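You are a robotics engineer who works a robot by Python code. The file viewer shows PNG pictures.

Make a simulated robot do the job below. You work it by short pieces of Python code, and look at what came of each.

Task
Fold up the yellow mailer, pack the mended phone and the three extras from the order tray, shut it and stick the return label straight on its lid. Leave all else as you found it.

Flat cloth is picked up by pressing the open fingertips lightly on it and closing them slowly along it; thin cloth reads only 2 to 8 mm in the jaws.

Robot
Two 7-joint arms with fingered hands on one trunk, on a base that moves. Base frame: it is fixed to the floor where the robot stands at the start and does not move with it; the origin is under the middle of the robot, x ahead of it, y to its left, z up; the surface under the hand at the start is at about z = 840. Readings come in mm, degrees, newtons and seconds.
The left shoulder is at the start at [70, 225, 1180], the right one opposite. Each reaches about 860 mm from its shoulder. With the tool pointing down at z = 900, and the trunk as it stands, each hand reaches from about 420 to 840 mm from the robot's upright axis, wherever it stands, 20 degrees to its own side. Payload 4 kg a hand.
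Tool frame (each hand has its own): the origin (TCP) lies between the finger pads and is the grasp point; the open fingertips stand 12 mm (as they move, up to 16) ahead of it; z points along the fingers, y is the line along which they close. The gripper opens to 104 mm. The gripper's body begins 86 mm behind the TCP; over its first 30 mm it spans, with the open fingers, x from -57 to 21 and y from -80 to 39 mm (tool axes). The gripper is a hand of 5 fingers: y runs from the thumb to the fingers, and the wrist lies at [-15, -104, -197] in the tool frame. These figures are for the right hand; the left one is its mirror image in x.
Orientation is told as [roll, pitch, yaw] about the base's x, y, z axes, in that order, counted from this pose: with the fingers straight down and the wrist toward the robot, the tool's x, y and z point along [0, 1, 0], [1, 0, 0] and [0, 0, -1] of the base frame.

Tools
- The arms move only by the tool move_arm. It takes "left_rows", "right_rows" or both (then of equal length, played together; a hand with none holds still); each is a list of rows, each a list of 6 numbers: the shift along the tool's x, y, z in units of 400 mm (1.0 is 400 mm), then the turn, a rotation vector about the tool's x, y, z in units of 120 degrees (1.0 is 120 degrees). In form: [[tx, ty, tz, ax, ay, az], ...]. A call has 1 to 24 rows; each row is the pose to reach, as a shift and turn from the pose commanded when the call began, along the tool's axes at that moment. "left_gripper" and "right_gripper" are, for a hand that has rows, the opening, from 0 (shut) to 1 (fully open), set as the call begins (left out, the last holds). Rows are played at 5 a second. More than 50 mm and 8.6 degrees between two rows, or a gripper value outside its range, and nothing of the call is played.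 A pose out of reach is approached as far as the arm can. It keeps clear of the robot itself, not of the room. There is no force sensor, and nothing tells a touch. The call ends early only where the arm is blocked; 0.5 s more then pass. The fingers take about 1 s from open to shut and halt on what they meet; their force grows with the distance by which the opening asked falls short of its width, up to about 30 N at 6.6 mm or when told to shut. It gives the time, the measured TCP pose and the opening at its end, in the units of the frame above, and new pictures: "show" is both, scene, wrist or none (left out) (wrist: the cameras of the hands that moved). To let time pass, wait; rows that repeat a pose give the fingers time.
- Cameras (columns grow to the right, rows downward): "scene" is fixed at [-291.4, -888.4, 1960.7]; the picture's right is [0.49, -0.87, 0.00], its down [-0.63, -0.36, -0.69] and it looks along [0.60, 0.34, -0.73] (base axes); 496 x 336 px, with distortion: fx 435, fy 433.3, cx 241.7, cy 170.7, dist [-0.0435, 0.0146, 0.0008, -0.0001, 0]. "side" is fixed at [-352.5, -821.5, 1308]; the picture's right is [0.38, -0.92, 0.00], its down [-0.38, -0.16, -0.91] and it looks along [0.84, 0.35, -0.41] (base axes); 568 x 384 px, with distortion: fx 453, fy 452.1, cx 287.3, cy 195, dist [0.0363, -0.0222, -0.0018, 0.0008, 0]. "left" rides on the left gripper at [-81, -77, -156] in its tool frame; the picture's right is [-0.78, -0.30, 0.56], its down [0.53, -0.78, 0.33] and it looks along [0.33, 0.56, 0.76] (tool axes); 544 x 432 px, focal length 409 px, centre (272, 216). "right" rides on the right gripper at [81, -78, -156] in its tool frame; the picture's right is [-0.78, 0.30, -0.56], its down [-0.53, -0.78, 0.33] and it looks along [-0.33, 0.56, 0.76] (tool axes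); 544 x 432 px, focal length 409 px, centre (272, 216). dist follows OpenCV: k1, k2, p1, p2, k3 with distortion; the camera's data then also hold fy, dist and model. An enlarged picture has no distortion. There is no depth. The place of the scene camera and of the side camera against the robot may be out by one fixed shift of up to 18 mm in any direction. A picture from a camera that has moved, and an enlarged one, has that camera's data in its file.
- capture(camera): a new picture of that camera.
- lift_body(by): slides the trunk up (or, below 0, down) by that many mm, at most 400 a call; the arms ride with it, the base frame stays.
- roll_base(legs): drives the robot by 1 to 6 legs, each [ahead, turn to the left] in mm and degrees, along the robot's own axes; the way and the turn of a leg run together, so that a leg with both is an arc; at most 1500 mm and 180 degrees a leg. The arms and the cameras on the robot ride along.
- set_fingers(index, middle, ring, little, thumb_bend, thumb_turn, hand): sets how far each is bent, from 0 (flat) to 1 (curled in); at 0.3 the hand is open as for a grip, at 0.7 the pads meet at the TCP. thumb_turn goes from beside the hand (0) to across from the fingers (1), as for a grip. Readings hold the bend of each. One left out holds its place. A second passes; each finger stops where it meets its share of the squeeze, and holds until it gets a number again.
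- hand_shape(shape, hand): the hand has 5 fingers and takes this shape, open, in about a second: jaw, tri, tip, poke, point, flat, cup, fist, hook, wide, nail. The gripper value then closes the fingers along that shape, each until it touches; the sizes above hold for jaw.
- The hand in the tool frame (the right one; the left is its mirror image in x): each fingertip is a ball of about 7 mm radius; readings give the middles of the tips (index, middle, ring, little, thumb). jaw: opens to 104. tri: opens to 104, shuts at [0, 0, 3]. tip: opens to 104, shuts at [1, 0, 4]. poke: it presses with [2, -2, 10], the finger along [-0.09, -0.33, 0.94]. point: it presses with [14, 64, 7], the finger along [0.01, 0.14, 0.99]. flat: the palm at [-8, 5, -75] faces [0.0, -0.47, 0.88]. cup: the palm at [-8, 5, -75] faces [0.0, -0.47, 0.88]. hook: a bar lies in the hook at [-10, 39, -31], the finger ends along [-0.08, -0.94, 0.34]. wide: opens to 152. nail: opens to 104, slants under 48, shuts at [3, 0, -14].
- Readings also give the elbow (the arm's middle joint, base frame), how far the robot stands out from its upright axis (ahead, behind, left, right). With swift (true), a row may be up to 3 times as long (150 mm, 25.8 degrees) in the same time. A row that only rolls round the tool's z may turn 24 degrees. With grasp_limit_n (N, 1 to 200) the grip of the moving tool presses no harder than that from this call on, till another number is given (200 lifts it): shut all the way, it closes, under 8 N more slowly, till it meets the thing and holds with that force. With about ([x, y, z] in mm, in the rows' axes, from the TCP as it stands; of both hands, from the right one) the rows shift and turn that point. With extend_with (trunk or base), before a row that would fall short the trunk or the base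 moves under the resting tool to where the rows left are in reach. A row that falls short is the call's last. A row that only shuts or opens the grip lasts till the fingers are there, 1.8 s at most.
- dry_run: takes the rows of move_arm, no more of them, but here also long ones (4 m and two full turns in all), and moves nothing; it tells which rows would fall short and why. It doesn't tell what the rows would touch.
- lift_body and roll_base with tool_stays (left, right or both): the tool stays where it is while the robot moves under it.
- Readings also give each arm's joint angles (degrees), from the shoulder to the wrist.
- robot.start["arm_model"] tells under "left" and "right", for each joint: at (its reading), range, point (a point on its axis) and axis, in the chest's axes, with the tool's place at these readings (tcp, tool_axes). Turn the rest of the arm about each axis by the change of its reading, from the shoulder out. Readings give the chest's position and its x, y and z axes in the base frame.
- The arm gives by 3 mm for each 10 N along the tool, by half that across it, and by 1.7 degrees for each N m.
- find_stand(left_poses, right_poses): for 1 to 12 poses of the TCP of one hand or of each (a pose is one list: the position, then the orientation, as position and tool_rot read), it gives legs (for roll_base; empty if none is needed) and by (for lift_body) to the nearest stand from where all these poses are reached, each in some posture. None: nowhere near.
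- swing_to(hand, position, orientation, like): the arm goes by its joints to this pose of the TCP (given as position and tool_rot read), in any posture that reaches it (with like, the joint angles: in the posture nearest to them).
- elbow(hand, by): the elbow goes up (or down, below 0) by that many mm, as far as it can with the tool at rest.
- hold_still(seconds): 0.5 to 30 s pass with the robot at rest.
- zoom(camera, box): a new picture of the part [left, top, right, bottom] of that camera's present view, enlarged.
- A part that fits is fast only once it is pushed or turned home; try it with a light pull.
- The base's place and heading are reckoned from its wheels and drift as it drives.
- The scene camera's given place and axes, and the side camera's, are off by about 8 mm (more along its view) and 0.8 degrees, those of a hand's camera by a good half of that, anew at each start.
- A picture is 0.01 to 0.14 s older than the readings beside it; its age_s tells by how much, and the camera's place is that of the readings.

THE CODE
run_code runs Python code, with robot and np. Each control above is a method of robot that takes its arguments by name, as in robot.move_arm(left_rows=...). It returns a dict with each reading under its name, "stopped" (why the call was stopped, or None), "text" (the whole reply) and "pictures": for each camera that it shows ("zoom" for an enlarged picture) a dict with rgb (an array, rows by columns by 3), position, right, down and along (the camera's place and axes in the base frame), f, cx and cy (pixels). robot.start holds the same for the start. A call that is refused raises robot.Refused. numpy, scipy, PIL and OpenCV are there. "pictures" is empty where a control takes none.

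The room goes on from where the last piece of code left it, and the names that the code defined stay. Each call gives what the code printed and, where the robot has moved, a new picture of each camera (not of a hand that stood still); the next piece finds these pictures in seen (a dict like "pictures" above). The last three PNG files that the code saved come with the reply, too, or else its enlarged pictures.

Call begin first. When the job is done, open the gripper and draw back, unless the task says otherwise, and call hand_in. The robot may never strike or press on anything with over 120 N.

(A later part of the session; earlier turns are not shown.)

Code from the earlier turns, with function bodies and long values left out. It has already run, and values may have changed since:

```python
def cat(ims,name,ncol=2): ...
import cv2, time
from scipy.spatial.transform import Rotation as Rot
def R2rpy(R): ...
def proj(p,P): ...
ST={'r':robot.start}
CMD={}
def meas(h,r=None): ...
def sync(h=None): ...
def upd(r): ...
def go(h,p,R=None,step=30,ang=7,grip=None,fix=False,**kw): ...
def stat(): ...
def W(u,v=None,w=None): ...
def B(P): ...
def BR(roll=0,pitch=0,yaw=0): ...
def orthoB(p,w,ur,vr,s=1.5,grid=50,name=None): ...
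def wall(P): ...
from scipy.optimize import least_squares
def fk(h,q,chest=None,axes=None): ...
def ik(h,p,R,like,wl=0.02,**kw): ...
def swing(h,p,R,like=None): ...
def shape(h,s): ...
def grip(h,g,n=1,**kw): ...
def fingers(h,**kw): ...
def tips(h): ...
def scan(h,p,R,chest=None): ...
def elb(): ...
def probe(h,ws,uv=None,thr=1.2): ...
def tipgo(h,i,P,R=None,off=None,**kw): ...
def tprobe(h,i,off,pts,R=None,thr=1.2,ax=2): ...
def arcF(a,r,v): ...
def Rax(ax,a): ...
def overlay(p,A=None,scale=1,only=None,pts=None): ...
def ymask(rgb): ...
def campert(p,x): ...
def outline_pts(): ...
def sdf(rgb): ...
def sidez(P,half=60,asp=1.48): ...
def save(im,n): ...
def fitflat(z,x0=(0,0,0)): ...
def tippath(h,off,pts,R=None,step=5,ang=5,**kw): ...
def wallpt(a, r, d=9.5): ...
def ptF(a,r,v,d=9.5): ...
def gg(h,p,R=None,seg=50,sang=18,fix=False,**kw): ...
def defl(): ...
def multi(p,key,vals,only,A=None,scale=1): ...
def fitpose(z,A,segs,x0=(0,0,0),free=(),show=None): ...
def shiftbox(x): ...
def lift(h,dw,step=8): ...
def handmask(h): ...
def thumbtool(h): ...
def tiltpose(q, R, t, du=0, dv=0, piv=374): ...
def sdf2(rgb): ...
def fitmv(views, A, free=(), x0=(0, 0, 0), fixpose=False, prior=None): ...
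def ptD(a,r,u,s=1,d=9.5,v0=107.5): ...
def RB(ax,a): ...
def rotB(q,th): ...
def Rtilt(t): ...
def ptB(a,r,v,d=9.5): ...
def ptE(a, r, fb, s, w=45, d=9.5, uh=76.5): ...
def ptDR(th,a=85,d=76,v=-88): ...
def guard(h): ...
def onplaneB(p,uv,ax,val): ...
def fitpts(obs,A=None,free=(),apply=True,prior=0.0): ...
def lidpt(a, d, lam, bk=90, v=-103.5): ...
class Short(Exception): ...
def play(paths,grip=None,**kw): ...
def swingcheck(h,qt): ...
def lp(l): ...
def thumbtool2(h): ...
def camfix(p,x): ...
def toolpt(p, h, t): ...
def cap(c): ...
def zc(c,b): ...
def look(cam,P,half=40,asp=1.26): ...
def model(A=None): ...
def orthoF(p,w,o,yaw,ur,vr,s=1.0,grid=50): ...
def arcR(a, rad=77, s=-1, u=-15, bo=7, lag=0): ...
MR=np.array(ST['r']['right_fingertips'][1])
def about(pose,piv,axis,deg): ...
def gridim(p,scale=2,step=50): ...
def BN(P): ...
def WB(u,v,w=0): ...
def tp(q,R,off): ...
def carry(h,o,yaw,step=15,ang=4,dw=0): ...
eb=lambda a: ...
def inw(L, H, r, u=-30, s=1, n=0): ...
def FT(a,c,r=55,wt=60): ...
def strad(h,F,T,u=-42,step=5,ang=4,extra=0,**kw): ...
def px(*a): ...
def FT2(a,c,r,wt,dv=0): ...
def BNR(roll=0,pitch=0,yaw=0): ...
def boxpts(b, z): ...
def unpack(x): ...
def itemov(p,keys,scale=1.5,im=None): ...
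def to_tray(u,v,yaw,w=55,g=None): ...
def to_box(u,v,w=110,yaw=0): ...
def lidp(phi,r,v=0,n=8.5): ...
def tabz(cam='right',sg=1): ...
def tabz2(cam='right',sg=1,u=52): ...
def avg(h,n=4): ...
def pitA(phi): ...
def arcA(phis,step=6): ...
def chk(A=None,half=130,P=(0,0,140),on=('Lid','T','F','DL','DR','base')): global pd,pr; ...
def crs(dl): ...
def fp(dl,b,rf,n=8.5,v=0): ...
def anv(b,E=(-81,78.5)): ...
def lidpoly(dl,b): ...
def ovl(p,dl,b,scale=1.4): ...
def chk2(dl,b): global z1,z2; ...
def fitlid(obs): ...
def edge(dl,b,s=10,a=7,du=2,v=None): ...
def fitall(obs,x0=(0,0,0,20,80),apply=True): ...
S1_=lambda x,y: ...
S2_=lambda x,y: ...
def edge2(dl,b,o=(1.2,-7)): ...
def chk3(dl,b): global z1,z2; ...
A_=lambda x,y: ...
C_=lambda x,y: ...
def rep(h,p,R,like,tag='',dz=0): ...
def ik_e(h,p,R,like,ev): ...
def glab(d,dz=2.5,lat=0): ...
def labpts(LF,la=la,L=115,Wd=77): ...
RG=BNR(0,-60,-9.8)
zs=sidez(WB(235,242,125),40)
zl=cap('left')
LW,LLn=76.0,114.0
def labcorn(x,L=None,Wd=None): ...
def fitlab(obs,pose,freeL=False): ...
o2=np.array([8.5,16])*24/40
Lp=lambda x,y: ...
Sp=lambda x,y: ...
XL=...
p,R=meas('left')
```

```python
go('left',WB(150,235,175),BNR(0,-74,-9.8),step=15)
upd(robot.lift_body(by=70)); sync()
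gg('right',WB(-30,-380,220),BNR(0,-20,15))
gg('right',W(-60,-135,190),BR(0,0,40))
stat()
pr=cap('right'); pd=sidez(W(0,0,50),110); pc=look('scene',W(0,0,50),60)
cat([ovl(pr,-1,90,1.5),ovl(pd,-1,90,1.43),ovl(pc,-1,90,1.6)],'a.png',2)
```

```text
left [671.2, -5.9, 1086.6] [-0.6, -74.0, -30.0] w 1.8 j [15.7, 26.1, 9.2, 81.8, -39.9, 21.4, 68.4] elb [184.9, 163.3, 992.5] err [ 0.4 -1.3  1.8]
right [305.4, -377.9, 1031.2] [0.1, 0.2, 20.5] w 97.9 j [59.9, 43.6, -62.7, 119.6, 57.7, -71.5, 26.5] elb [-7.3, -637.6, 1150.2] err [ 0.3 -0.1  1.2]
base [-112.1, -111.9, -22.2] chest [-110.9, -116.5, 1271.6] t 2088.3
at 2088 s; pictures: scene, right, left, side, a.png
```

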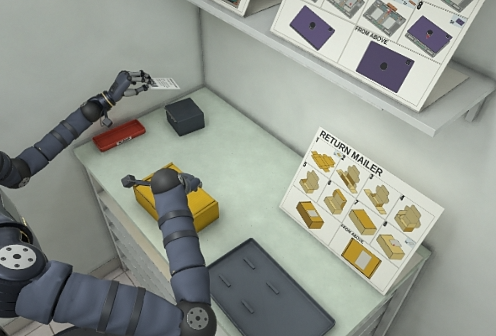

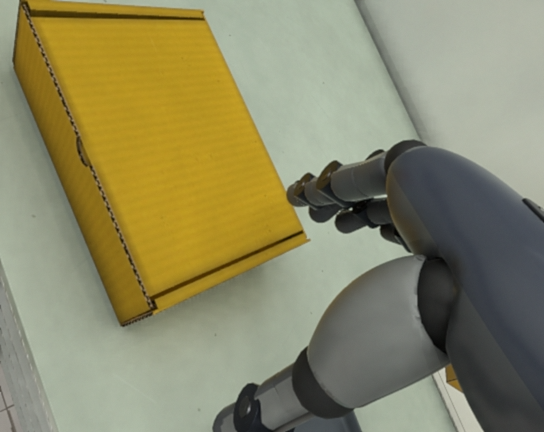

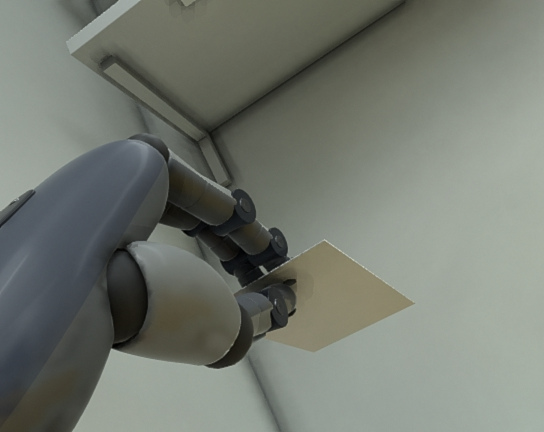

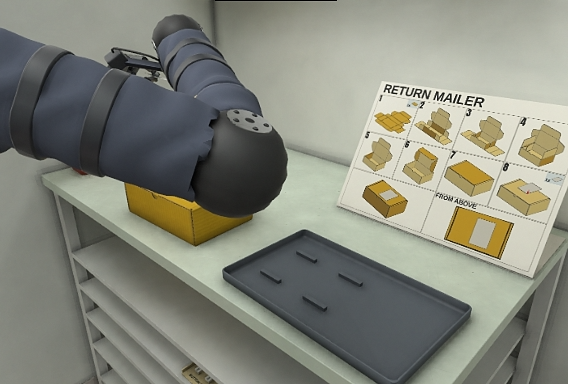

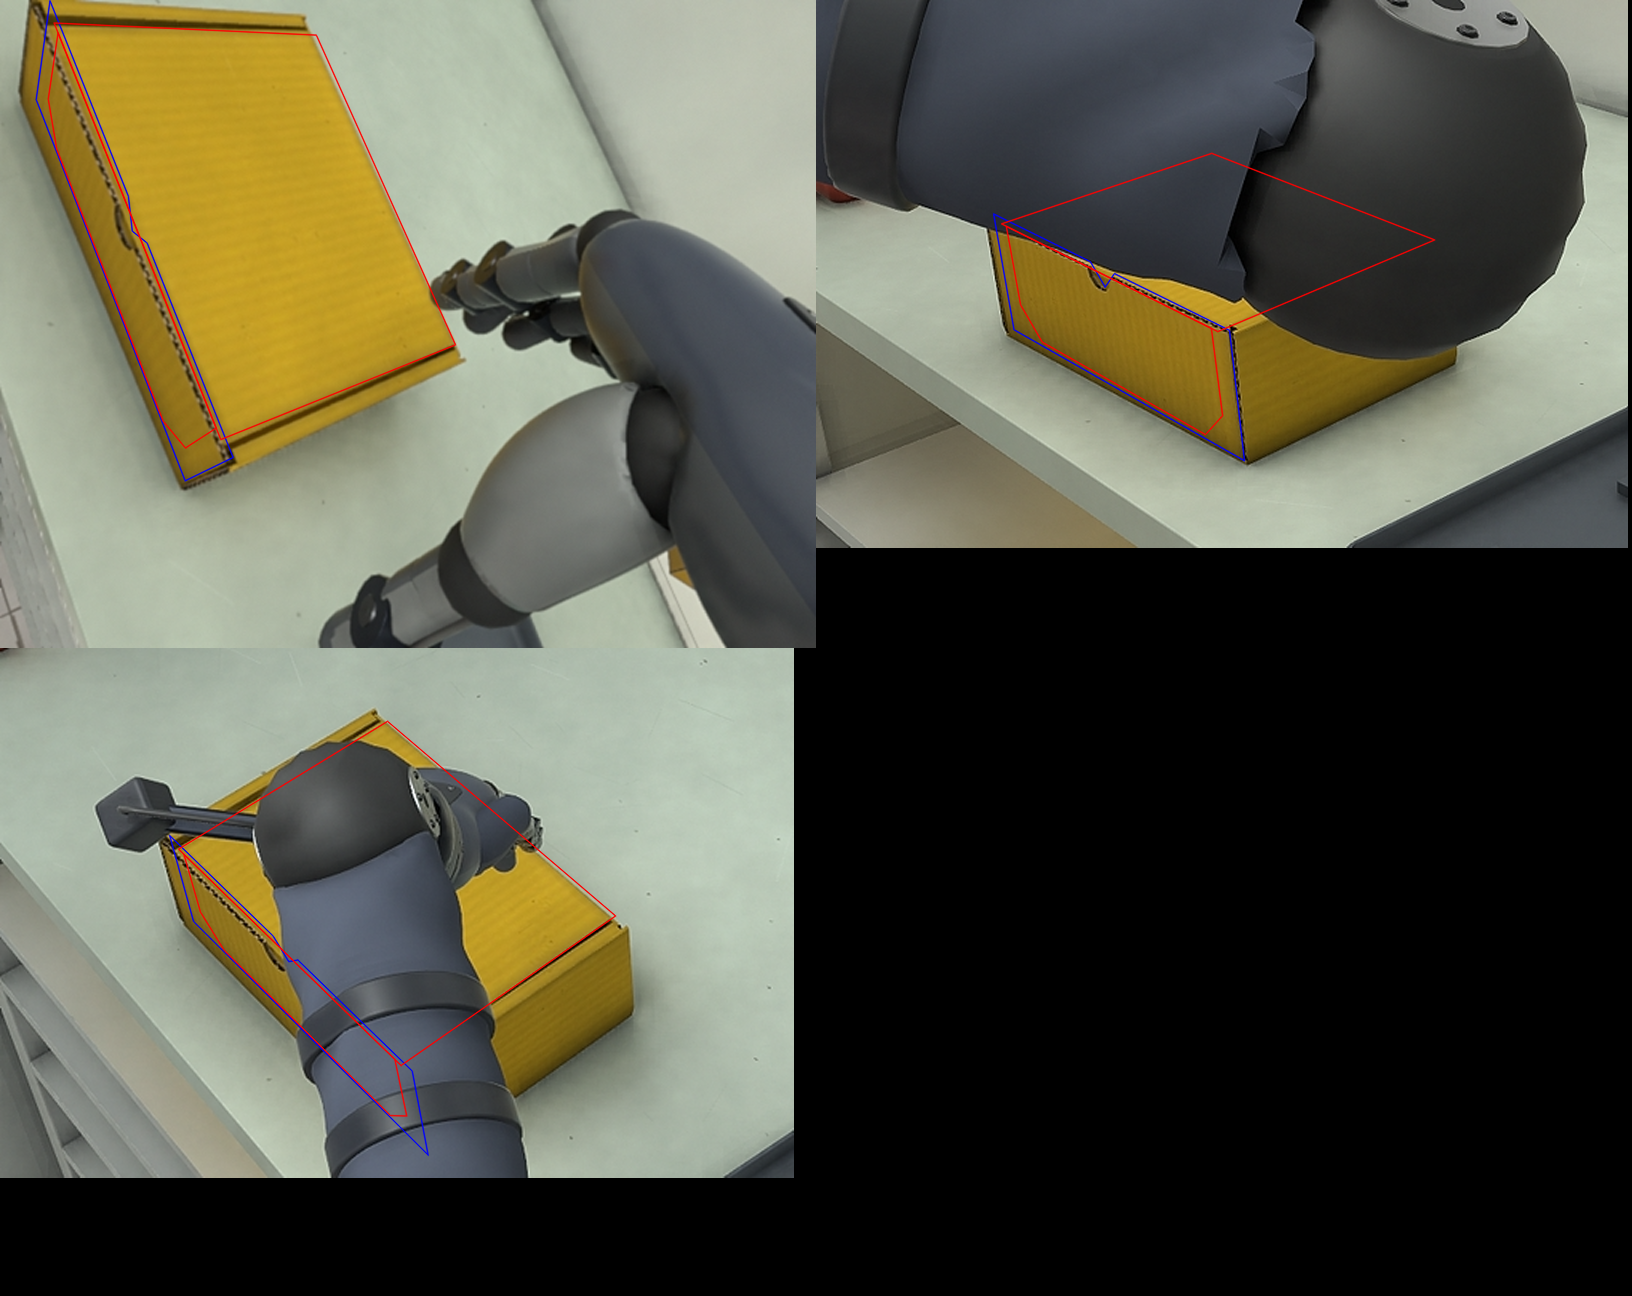

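```python
gg('right',W(-62,-115,205),BR(0,0,45))
pr=cap('right')
def topv(p,w=79.5,s=3.5,ur=(-100,100),vr=(-140,140),marks=True):
    us=np.arange(ur[1],ur[0],-1/s); vs=np.arange(vr[1],vr[0],-1/s)
    U,V_=np.meshgrid(us,vs,indexing='ij'); P=W(np.stack([U.ravel(),V_.ravel(),np.full(U.size,w)],1))
    uv=proj(p,P).reshape(U.shape+(2,)).astype(np.float32)-0.5
    im=cv2.remap(np.asarray(p['rgb']).astype(np.uint8),uv[...,0],uv[...,1],cv2.INTER_CUBIC)
    f=lambda u,v:(int(round((vr[1]-v)*s)),int(round((ur[1]-u)*s)))
    if marks:
        cv2.rectangle(im,f(78,120),f(-78,-120),(0,0,255),1); cv2.rectangle(im,f(57,38),f(-57,-38),(255,0,0),1)
    return im
cat([topv(pr),gridim(pr,1.3)],'a.png',2)
```

```text
at 2089 s; pictures: scene, right, side, a.png
```

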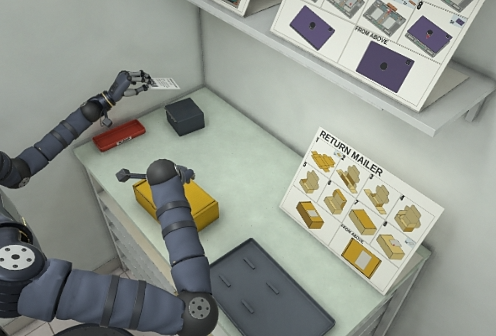

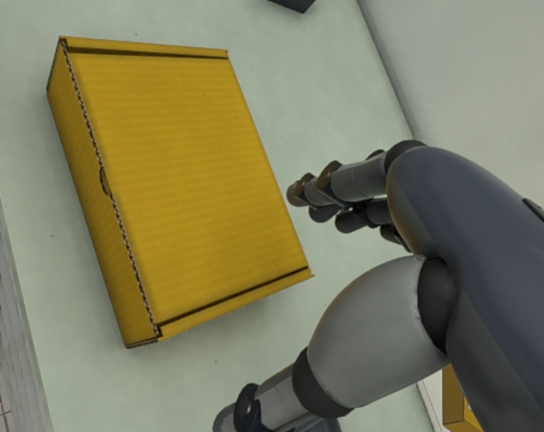

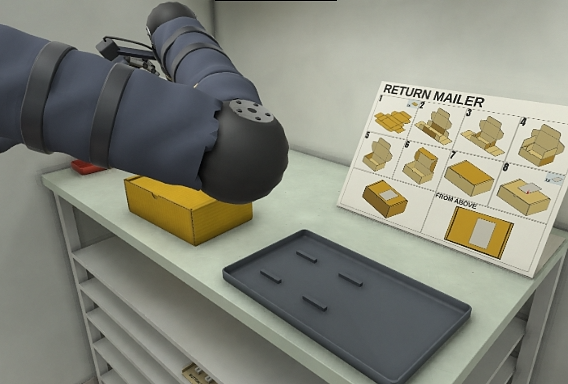

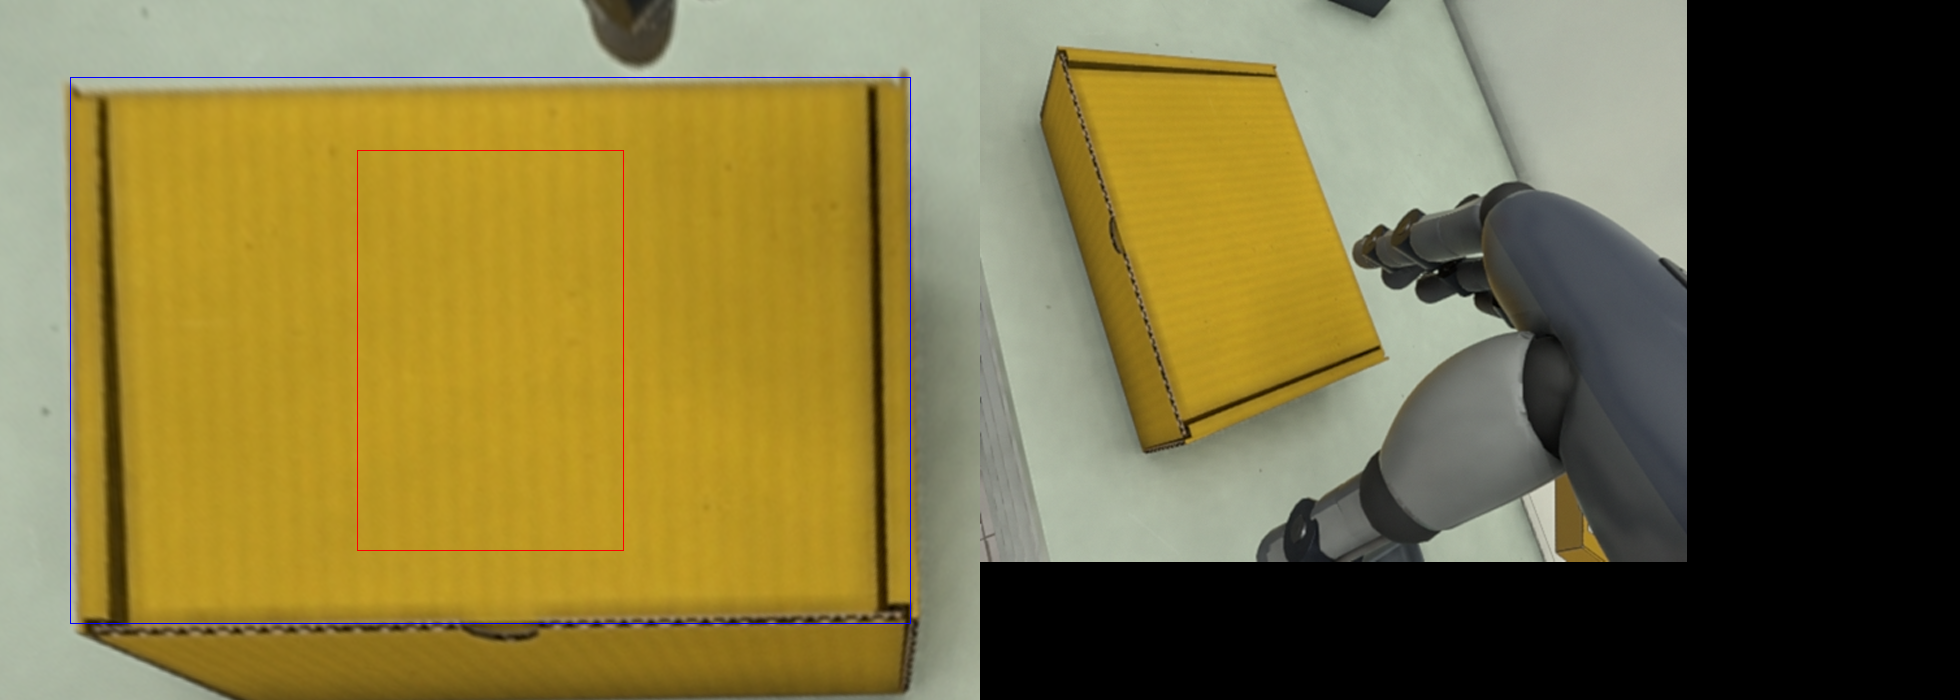

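```python
shiftbox(np.array([-1.7,-0.6,1.15]))
for P,R in [(WB(110,170,200),BNR(0,-75,-12)),(WB(70,100,175),BNR(0,-76,-12)),(WB(30,30,160),BNR(0,-76,-10)),(W(-10,70,155),BR(0,-76,-8)),(W(-30,30,150),BR(0,-75,-4)),(W(-37,0,140),BR(0,-73,0))]:
    go('left',P,R,step=15,ang=3)
    print(B(meas('left')[0]).round(),ST['r']['left_joint angles'],BN(ST['r']['left_elbow']).round(),round(ST['r']['chest position'][2]))
stat()
```

```text
[123. 274. 201.] [6.8, 17.5, 10.7, 89.0, -39.9, 24.4, 61.2] [-405.  175.  120.] 1272
[ 79. 205. 176.] [-0.5, 6.0, 10.6, 96.7, -43.7, 25.3, 54.8] [-444.  112.  103.] 1271
[ 36. 137. 159.] [-8.1, -2.3, 4.9, 102.8, -38.1, 23.1, 39.7] [-491.   61.  104.] 1272
[-12.  70. 155.] [-11.0, 12.7, -23.9, 107.4, 50.3, 29.6, -48.6] [-507.  140.  111.] 1271
[-34.  30. 149.] [-14.1, 3.6, -26.4, 106.6, 46.9, 31.8, -56.2] [-526.   86.  110.] 1271
[-38.   1. 138.] [-14.5, -2.5, -29.3, 103.1, 47.3, 35.6, -62.6] [-529.   51.  107.] 1271
left [368.7, -257.7, 978.5] [0.4, -73.1, -19.1] w 1.8 j [-14.5, -2.5, -29.3, 103.1, 47.3, 35.6, -62.6] elb [-30.7, 67.7, 946.8] err [-1.2  1.3 -1.5]
right [309.8, -358.4, 1046.4] [-0.3, 0.0, 25.4] w 97.9 j [62.4, 40.7, -62.6, 118.9, 60.7, -72.9, 23.4] elb [11.2, -627.1, 1160.9] err [-0.1 -0.1  1.4]
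base [-112.1, -111.9, -22.2] chest [-112.4, -116.6, 1271.1] t 2099.8
at 2100 s; pictures: scene, left, side
```

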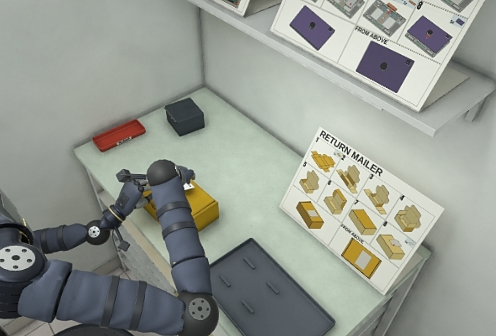

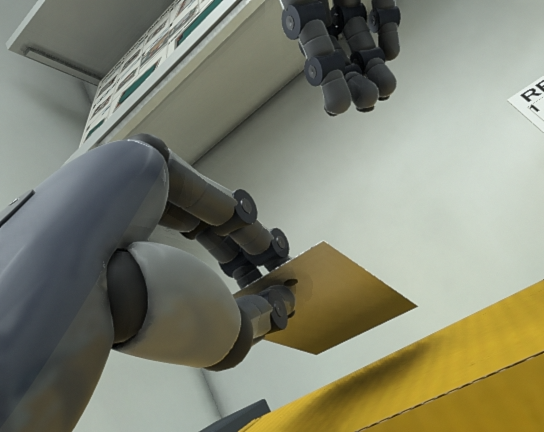

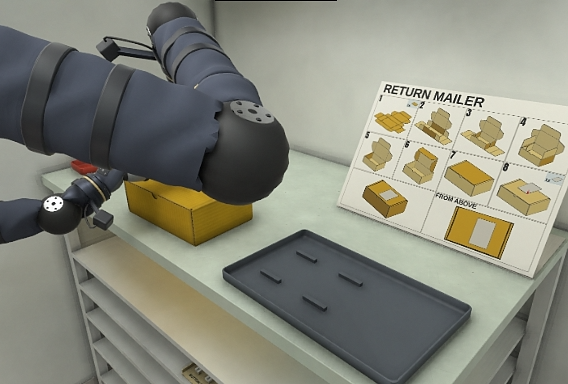

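```python
upd(robot.elbow(hand='right',by=120))
pr=cap('right'); pl=cap('left')
zr=look('right',W(0,0,115),125); 
def labw(x=None):
    p,R=meas('left'); x=XL if x is None else x; return p+labcorn(x,113.5)@R.T
print(B(labw()).round(1))
cat([overlay(zr,scale=1.6,only=['x'],pts=labw()),overlay(pl,scale=1.6,only=['x'],pts=labw())],'a.png',2)
```

```text
[[-50.3  38.9 142.8]
 [-51.9 -37.1 140.3]
 [ 54.4 -37.9 100.5]
 [ 56.   38.1 103. ]]
at 2101 s; pictures: scene, side, a.png
```

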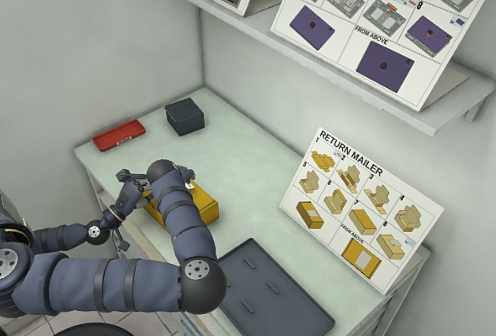

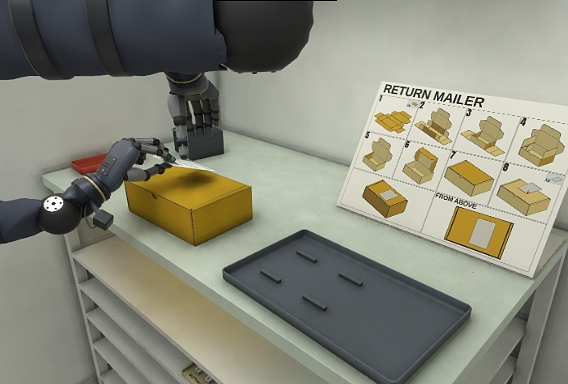

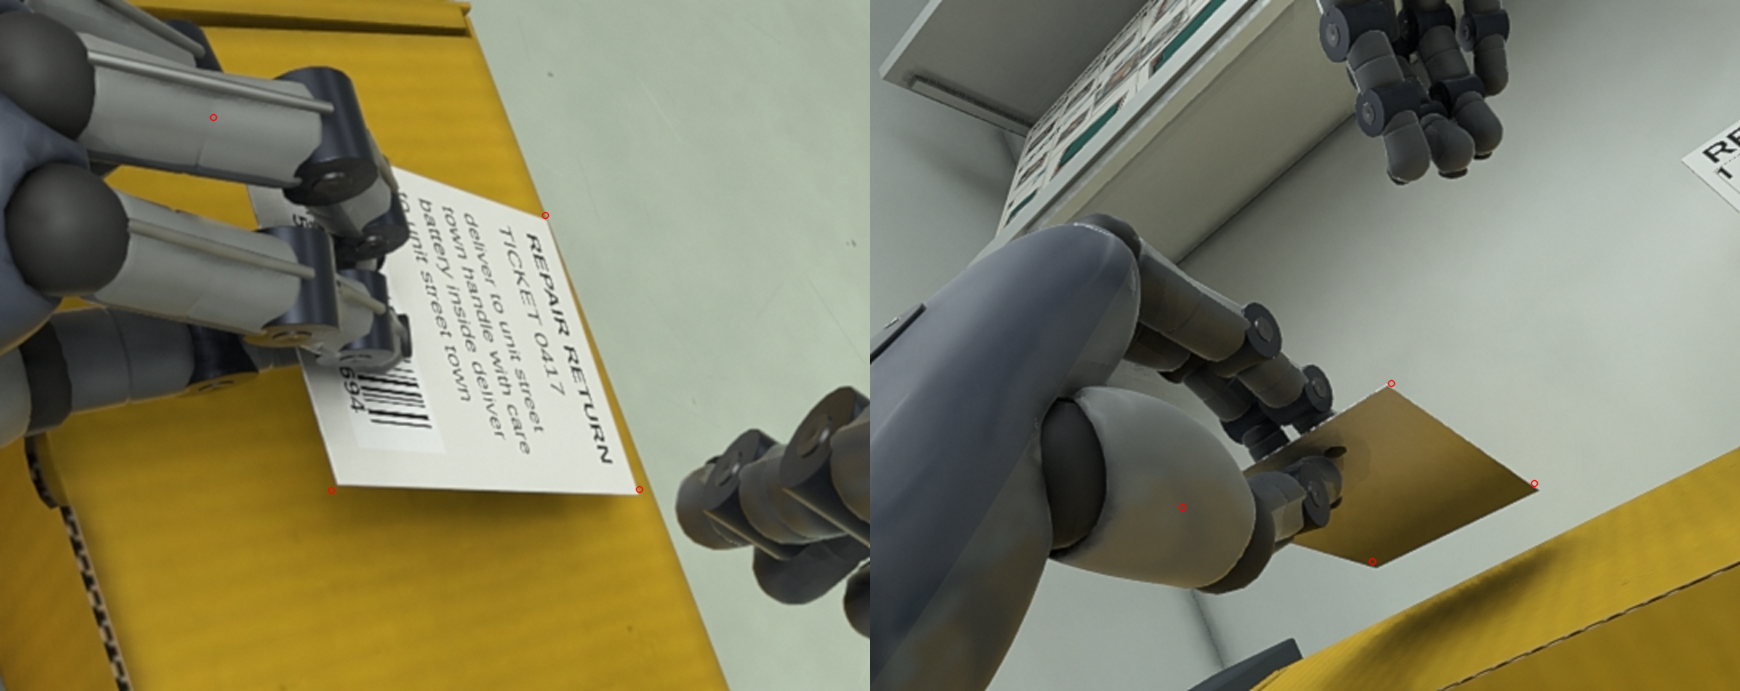

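```python
LLn=113.5
a_=lambda x,y: np.array([x,y])/1.6
XL=fitlab([(zr,1,a_(338,485),1),(zr,2,a_(640,495),1),(zr,3,a_(545,219),1),(pl,1,a_(1388-870,385),1),(pl,2,a_(1538-870,490),1),(pl,3,a_(1376-870,567),1)],meas('left'))
C=B(labw()); print(C.round(1))
ax=(C[2]+C[3]-C[0]-C[1])/2; ay=(C[0]+C[3]-C[1]-C[2])/2
print('yaw axis',np.degrees(np.arctan2(ax[1],ax[0])),'yaw edge',np.degrees(np.arctan2(-ay[0],ay[1])),'roll',np.degrees(np.arctan2(ay[2],ay[1])),'slope',np.degrees(np.arctan2(-ax[2],ax[0])))
def labpose(far,slope,yaw=0):
    # tool pose that puts the far edge's middle at far (box frame), label level across, sloping down by slope
    Rl=Rot.from_rotvec(np.radians(XL[3:6])).as_matrix()
    Rw=BR(0,-(90-slope),yaw); R=Rw@Rl.T
    fe=XL[:3]+Rl@np.array([0,0,LLn])
    return W(*far)-R@fe,R
p,R=labpose((55,-1,84),20); print(B(p).round(1),R2rpy(R))
go('left',p,R,step=5,ang=2)
print(B(labw()).round(1),ST['r']['left_joint angles'])
pr=cap('right'); pl=cap('left'); zs=sidez(W(0,0,90),50); zl=look('left',W(55,0,82),75)
cat([topv(pr,w=84),overlay(zs,scale=1.25,only=['x'],pts=labw()),overlay(zl,scale=1.5,only=['x'],pts=labw())],'a.png',2)
```

```text
lab [  1.4   0.1 -11.    4.9  -0.8   2.  114. ] [[0.1, -0.4], [-0.8, -0.7], [-0.1, 0.3], [0.6, 0.1], [0.0, -0.5], [0.3, -0.3]]
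[[-47.7  40.1 142.8]
 [-50.  -35.9 140.4]
 [ 55.2 -37.8  98.1]
 [ 57.6  38.1 100.4]]
yaw axis -1.052362356572675 yaw edge -1.7592139250133147 roll 1.7564842989548517 slope 21.92702338856566
[-41.1  -2.2 119.9] [ -6.4 -74.8 -10.8]
[[-54.1  37.4 121.5]
 [-54.5 -38.6 121.3]
 [ 52.2 -39.   82.5]
 [ 52.5  37.   82.7]] [-11.8, 0.4, -33.7, 97.0, 48.7, 45.5, -60.0]
at 2103 s; pictures: scene, left, side, a.png
```

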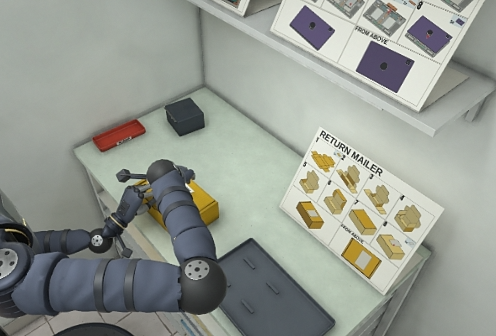

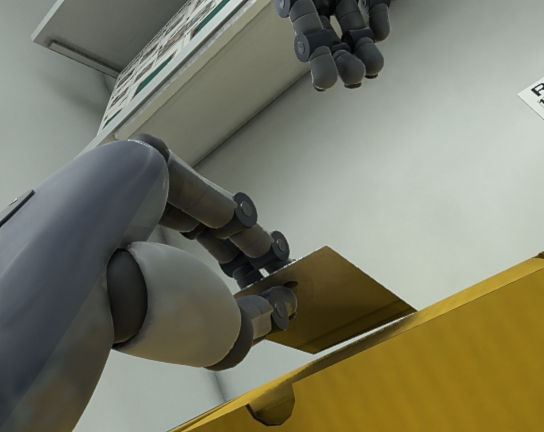

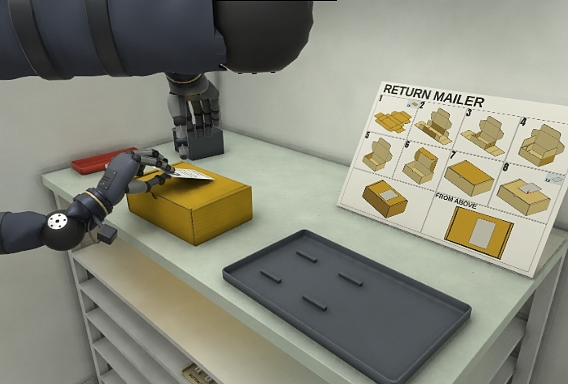

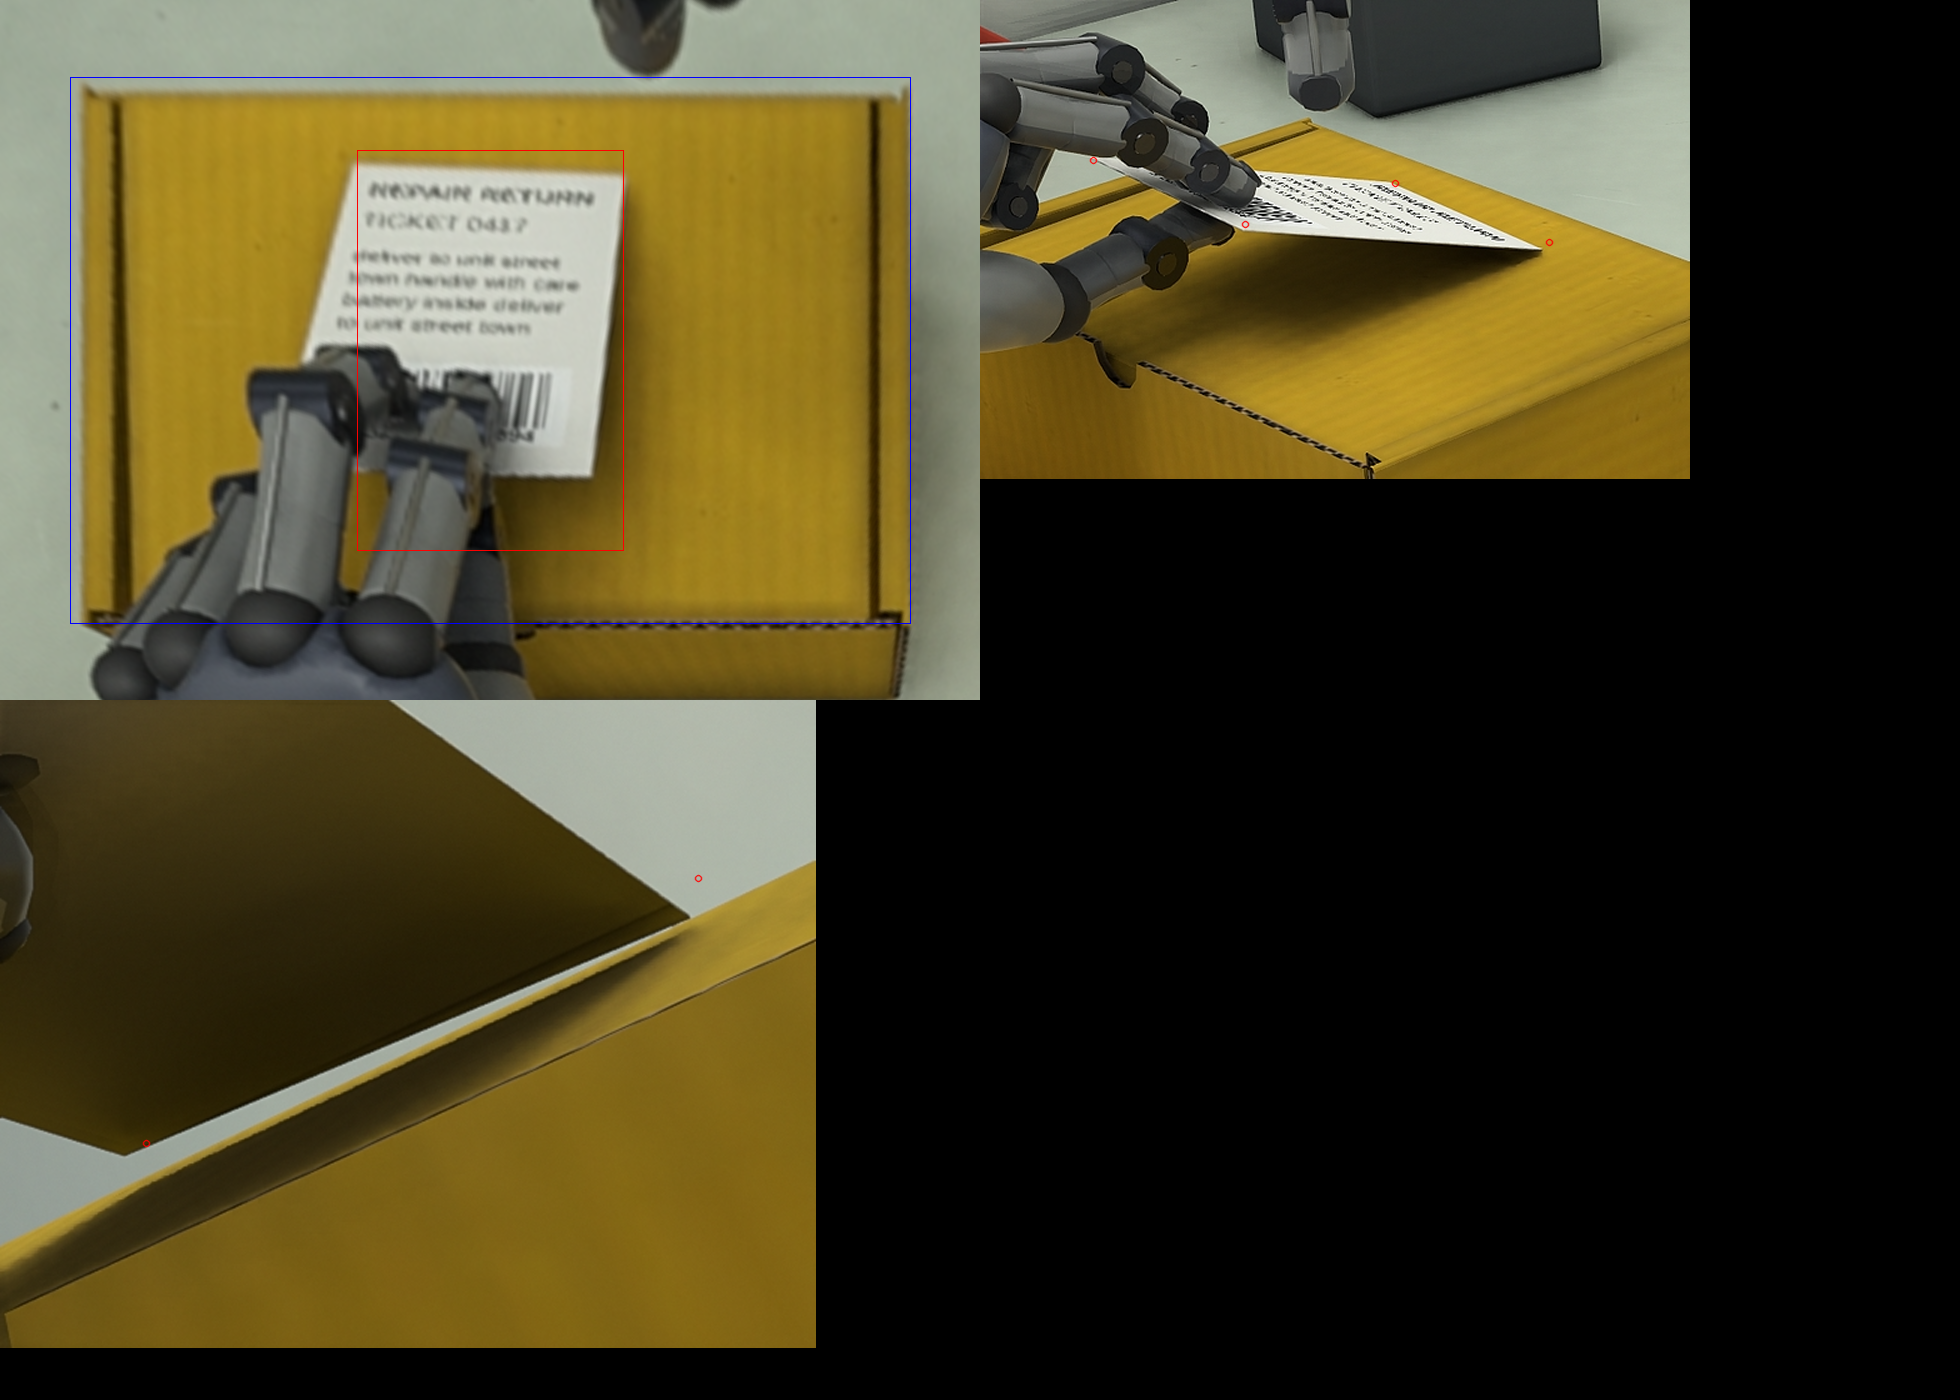

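```python
zr=look('right',W(5,0,100),110)
zl2=cap('left')
cat([overlay(zr,scale=1.6,only=['x'],pts=labw()),overlay(zl2,scale=1.6,only=['x'],pts=labw())],'a.png',2)
print(np.round(ST['r']['left_fingertips'],1)[[0,1,4]])
```

```text
[[-9.1  4.1  3.8]
 [ 8.6  6.1  2.5]
 [-0.6 -7.   2.4]]
at 2103 s; pictures: a.png
```

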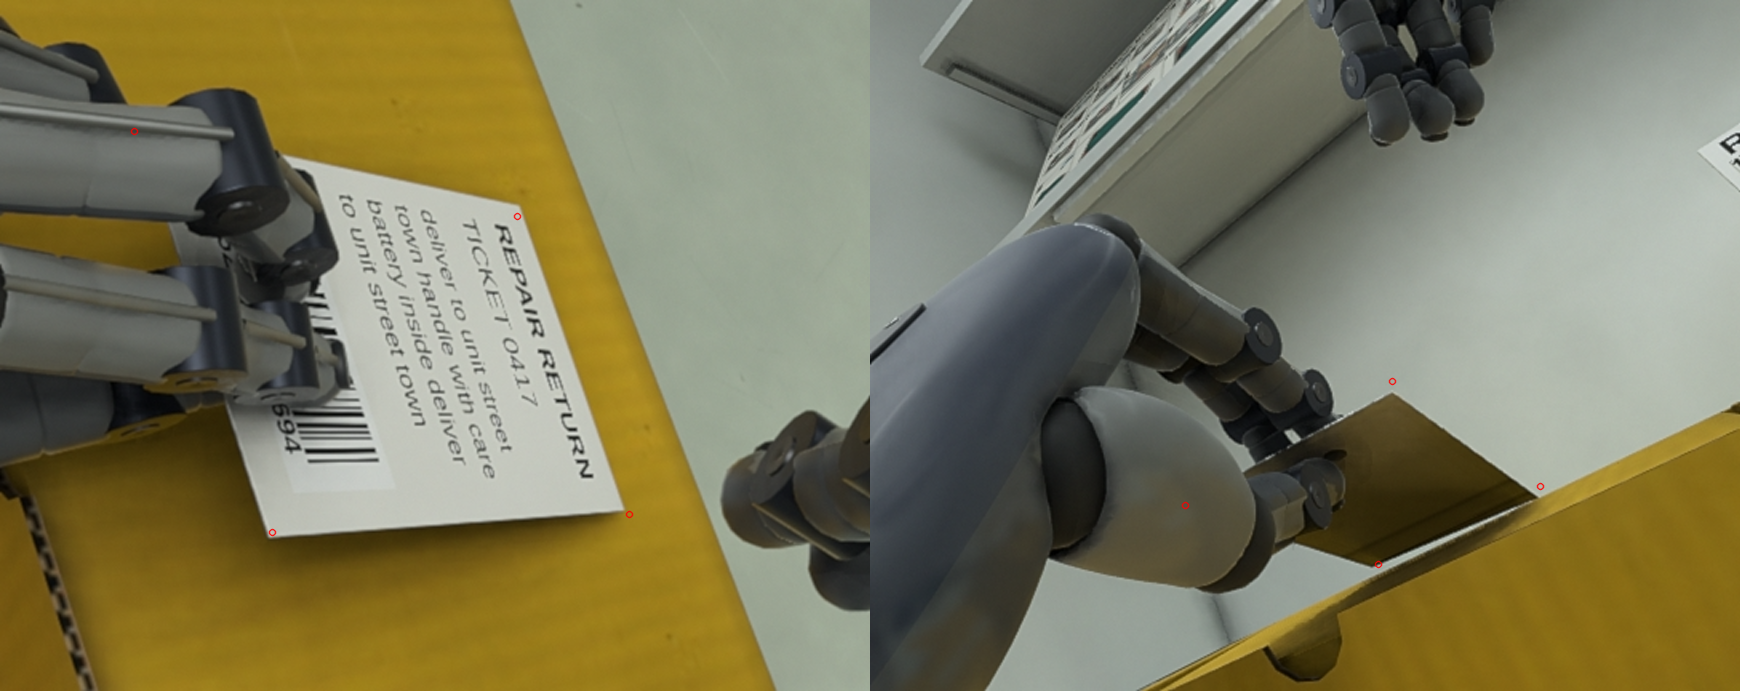

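```python
XL=fitlab([(zr,1,a_(269,539),1),(zr,2,a_(626,512),1),(zr,3,a_(520,205),1),(zl2,1,a_(1392-870,393),1),(zl2,2,a_(1537-870,496),1),(zl2,3,a_(1375-870,567),1)],meas('left'))
def labinfo():
    C=B(labw()); print(C.round(1))
    ax=(C[2]+C[3]-C[0]-C[1])/2; ay=(C[0]+C[3]-C[1]-C[2])/2
    print('yaw axis',np.degrees(np.arctan2(ax[1],ax[0])).round(1),'yaw edge',np.degrees(np.arctan2(-ay[0],ay[1])).round(1),'roll',np.degrees(np.arctan2(ay[2],ay[1])).round(1),'slope',np.degrees(np.arctan2(-ax[2],ax[0])).round(1))
labinfo()
print((B(meas('left')[0])-B(CMD['left'][0])).round(1))
RP=BR(0,12,90)
like=np.array(ST['r']['right_joint angles'],float)
p,_=tp((43,0,90),RP,MR); q,e=ik('right',p,RP,like); print(B(p).round(),q.round(),e,B(fk('right',q)[2][3]).round())
```

```text
lab [  2.4  -1.2  -9.7   4.7  -0.1   3.9 114. ] [[-0.0, -1.0], [-0.6, -0.9], [-0.6, 0.4], [0.9, 0.1], [0.8, -0.5], [0.0, -0.6]]
[[-53.3  38.3 121.2]
 [-53.6 -37.6 118.4]
 [ 53.2 -36.6  80. ]
 [ 53.5  39.4  82.8]]
yaw axis 0.6 yaw edge -0.2 roll 2.1 slope 19.8
[-2.7  0.4 -1.4]
[  31. -108.   93.] [ 75.  21. -86.  69.  97. -66. -51.] 0.03487800167697374 [-189. -368.  349.]
at 2103 s; pictures: none, as the robot has not moved
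```

```python
p0,R0_=CMD['left']; pin=np.array([0,-1,3.])
P0=B(p0+R0_@pin)
def arcL(s,dpit):
    s0=np.radians(19.8); s=np.radians(s)
    P=P0+np.array([2+101*(np.cos(s0)-np.cos(s)),0,-1.6+101*(np.sin(s)-np.sin(s0))])
    axv=W(0,1,0)-W(0,0,0)
    R=Rot.from_rotvec(np.radians(dpit)*axv).as_matrix()@R0_
    return W(*P)-R@pin,R
for s,dp in [(19.8,0),(17,3),(14,8),(11.5,12)]:
    p,R=arcL(s,dp); go('left',p,R,step=2,ang=1.5)
    print(B(meas('left')[0]).round(1),np.round(R2rpy(R),1),B(tips('left'))[[0,1,4]].round(1).tolist())
pr=cap('right'); zs=sidez(W(-10,0,85),45); zl=cap('left')
cat([topv(pr,w=79.5),gridim(zs,1.25),gridim(zl,1.5)],'a.png',2)
```

```text
[-41.1  -2.8 116.1] [ -6.4 -74.8 -10.8] [[-36.2, -11.7, 119.3], [-37.2, 6.0, 121.1], [-40.6, -3.6, 108.7]]
[-41.5  -1.  111.9] [ -5.2 -71.8 -12. ] [[-36.4, -9.9, 114.8], [-37.4, 7.8, 116.8], [-42.9, -0.8, 103.1]]
[-43.9  -0.3 109. ] [ -3.8 -66.8 -13.3] [[-38.6, -9.3, 111.5], [-39.4, 8.5, 113.4], [-46.1, -0.2, 100.4]]
[-44.8  -1.9 104.7] [ -3.  -62.9 -14. ] [[-39.3, -10.8, 106.8], [-39.9, 6.9, 108.8], [-47.6, -1.7, 96.3]]
at 2108 s; pictures: scene, left, side, a.png
```

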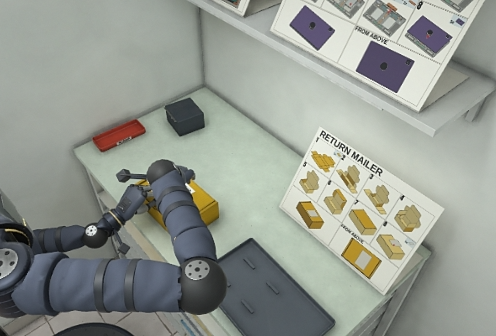

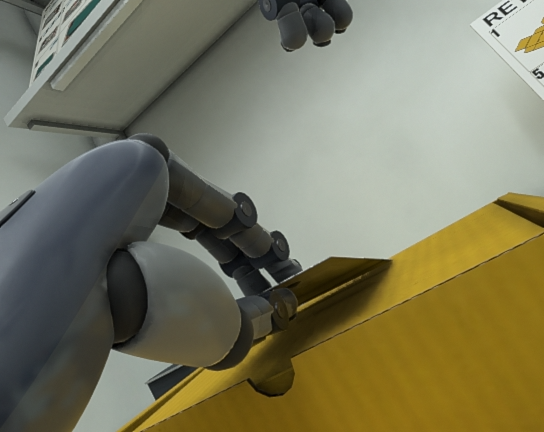

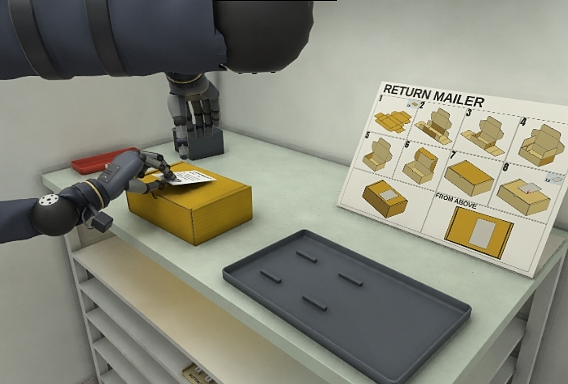

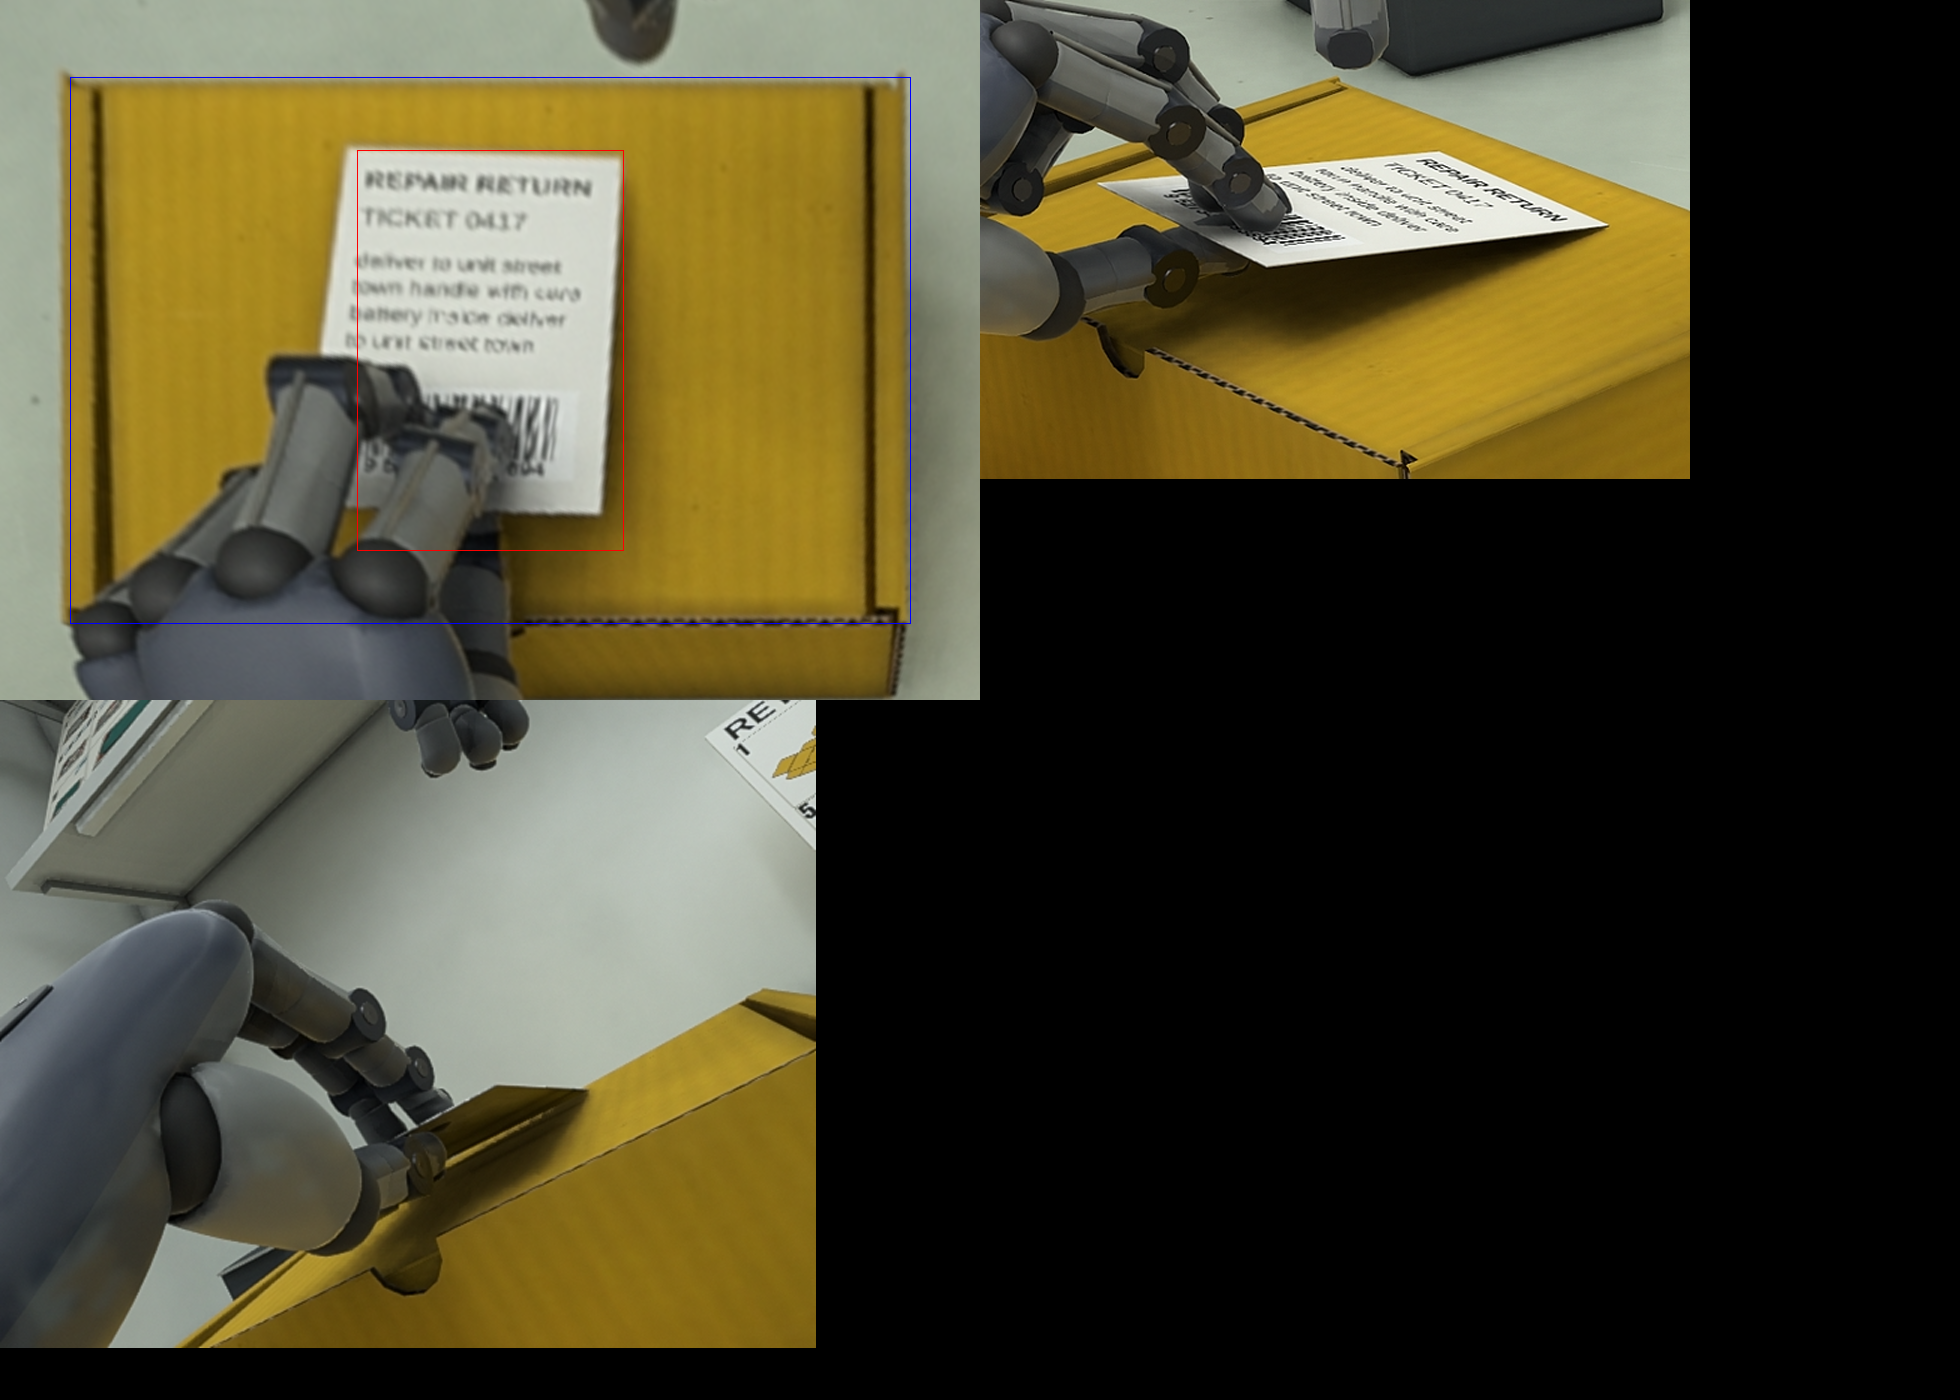

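```python
gg('right',W(-10,-150,205),BR(0,5,70))
shape('right','flat')
gg('right',*tp((45,-10,140),RP,MR))
tippath('right',MR,[(45,0,105)],RP,step=8)
print(B(tips('right')).round(1))
sync('right')
tippath('right',MR,[(45,0,96)],RP,step=3)
print(B(tips('right')).round(1),(B(meas('right')[0])-B(CMD['right'][0])).round(1))
zs=sidez(W(10,0,90),45); zl=look('left',W(45,0,90),70); pr=cap('right')
cat([gridim(zs,1.25),gridim(zl,1.25),gridim(pr,1.25)],'a.png',2)
```

```text
[[ 21.8 -13.4 108.7]
 [ 43.8   1.1 105.6]
 [ 66.7  -8.7 112.1]
 [ 87.2 -28.4 127.4]
 [ -7.6 -44.7 142.7]]
[[ 20.9 -14.3  98.8]
 [ 42.9   0.2  95.7]
 [ 65.8  -9.6 102.3]
 [ 86.3 -29.3 117.6]
 [ -8.5 -45.6 132.7]] [-1.1 -1.5 -0.2]
at 2114 s; pictures: scene, right, side, a.png
```

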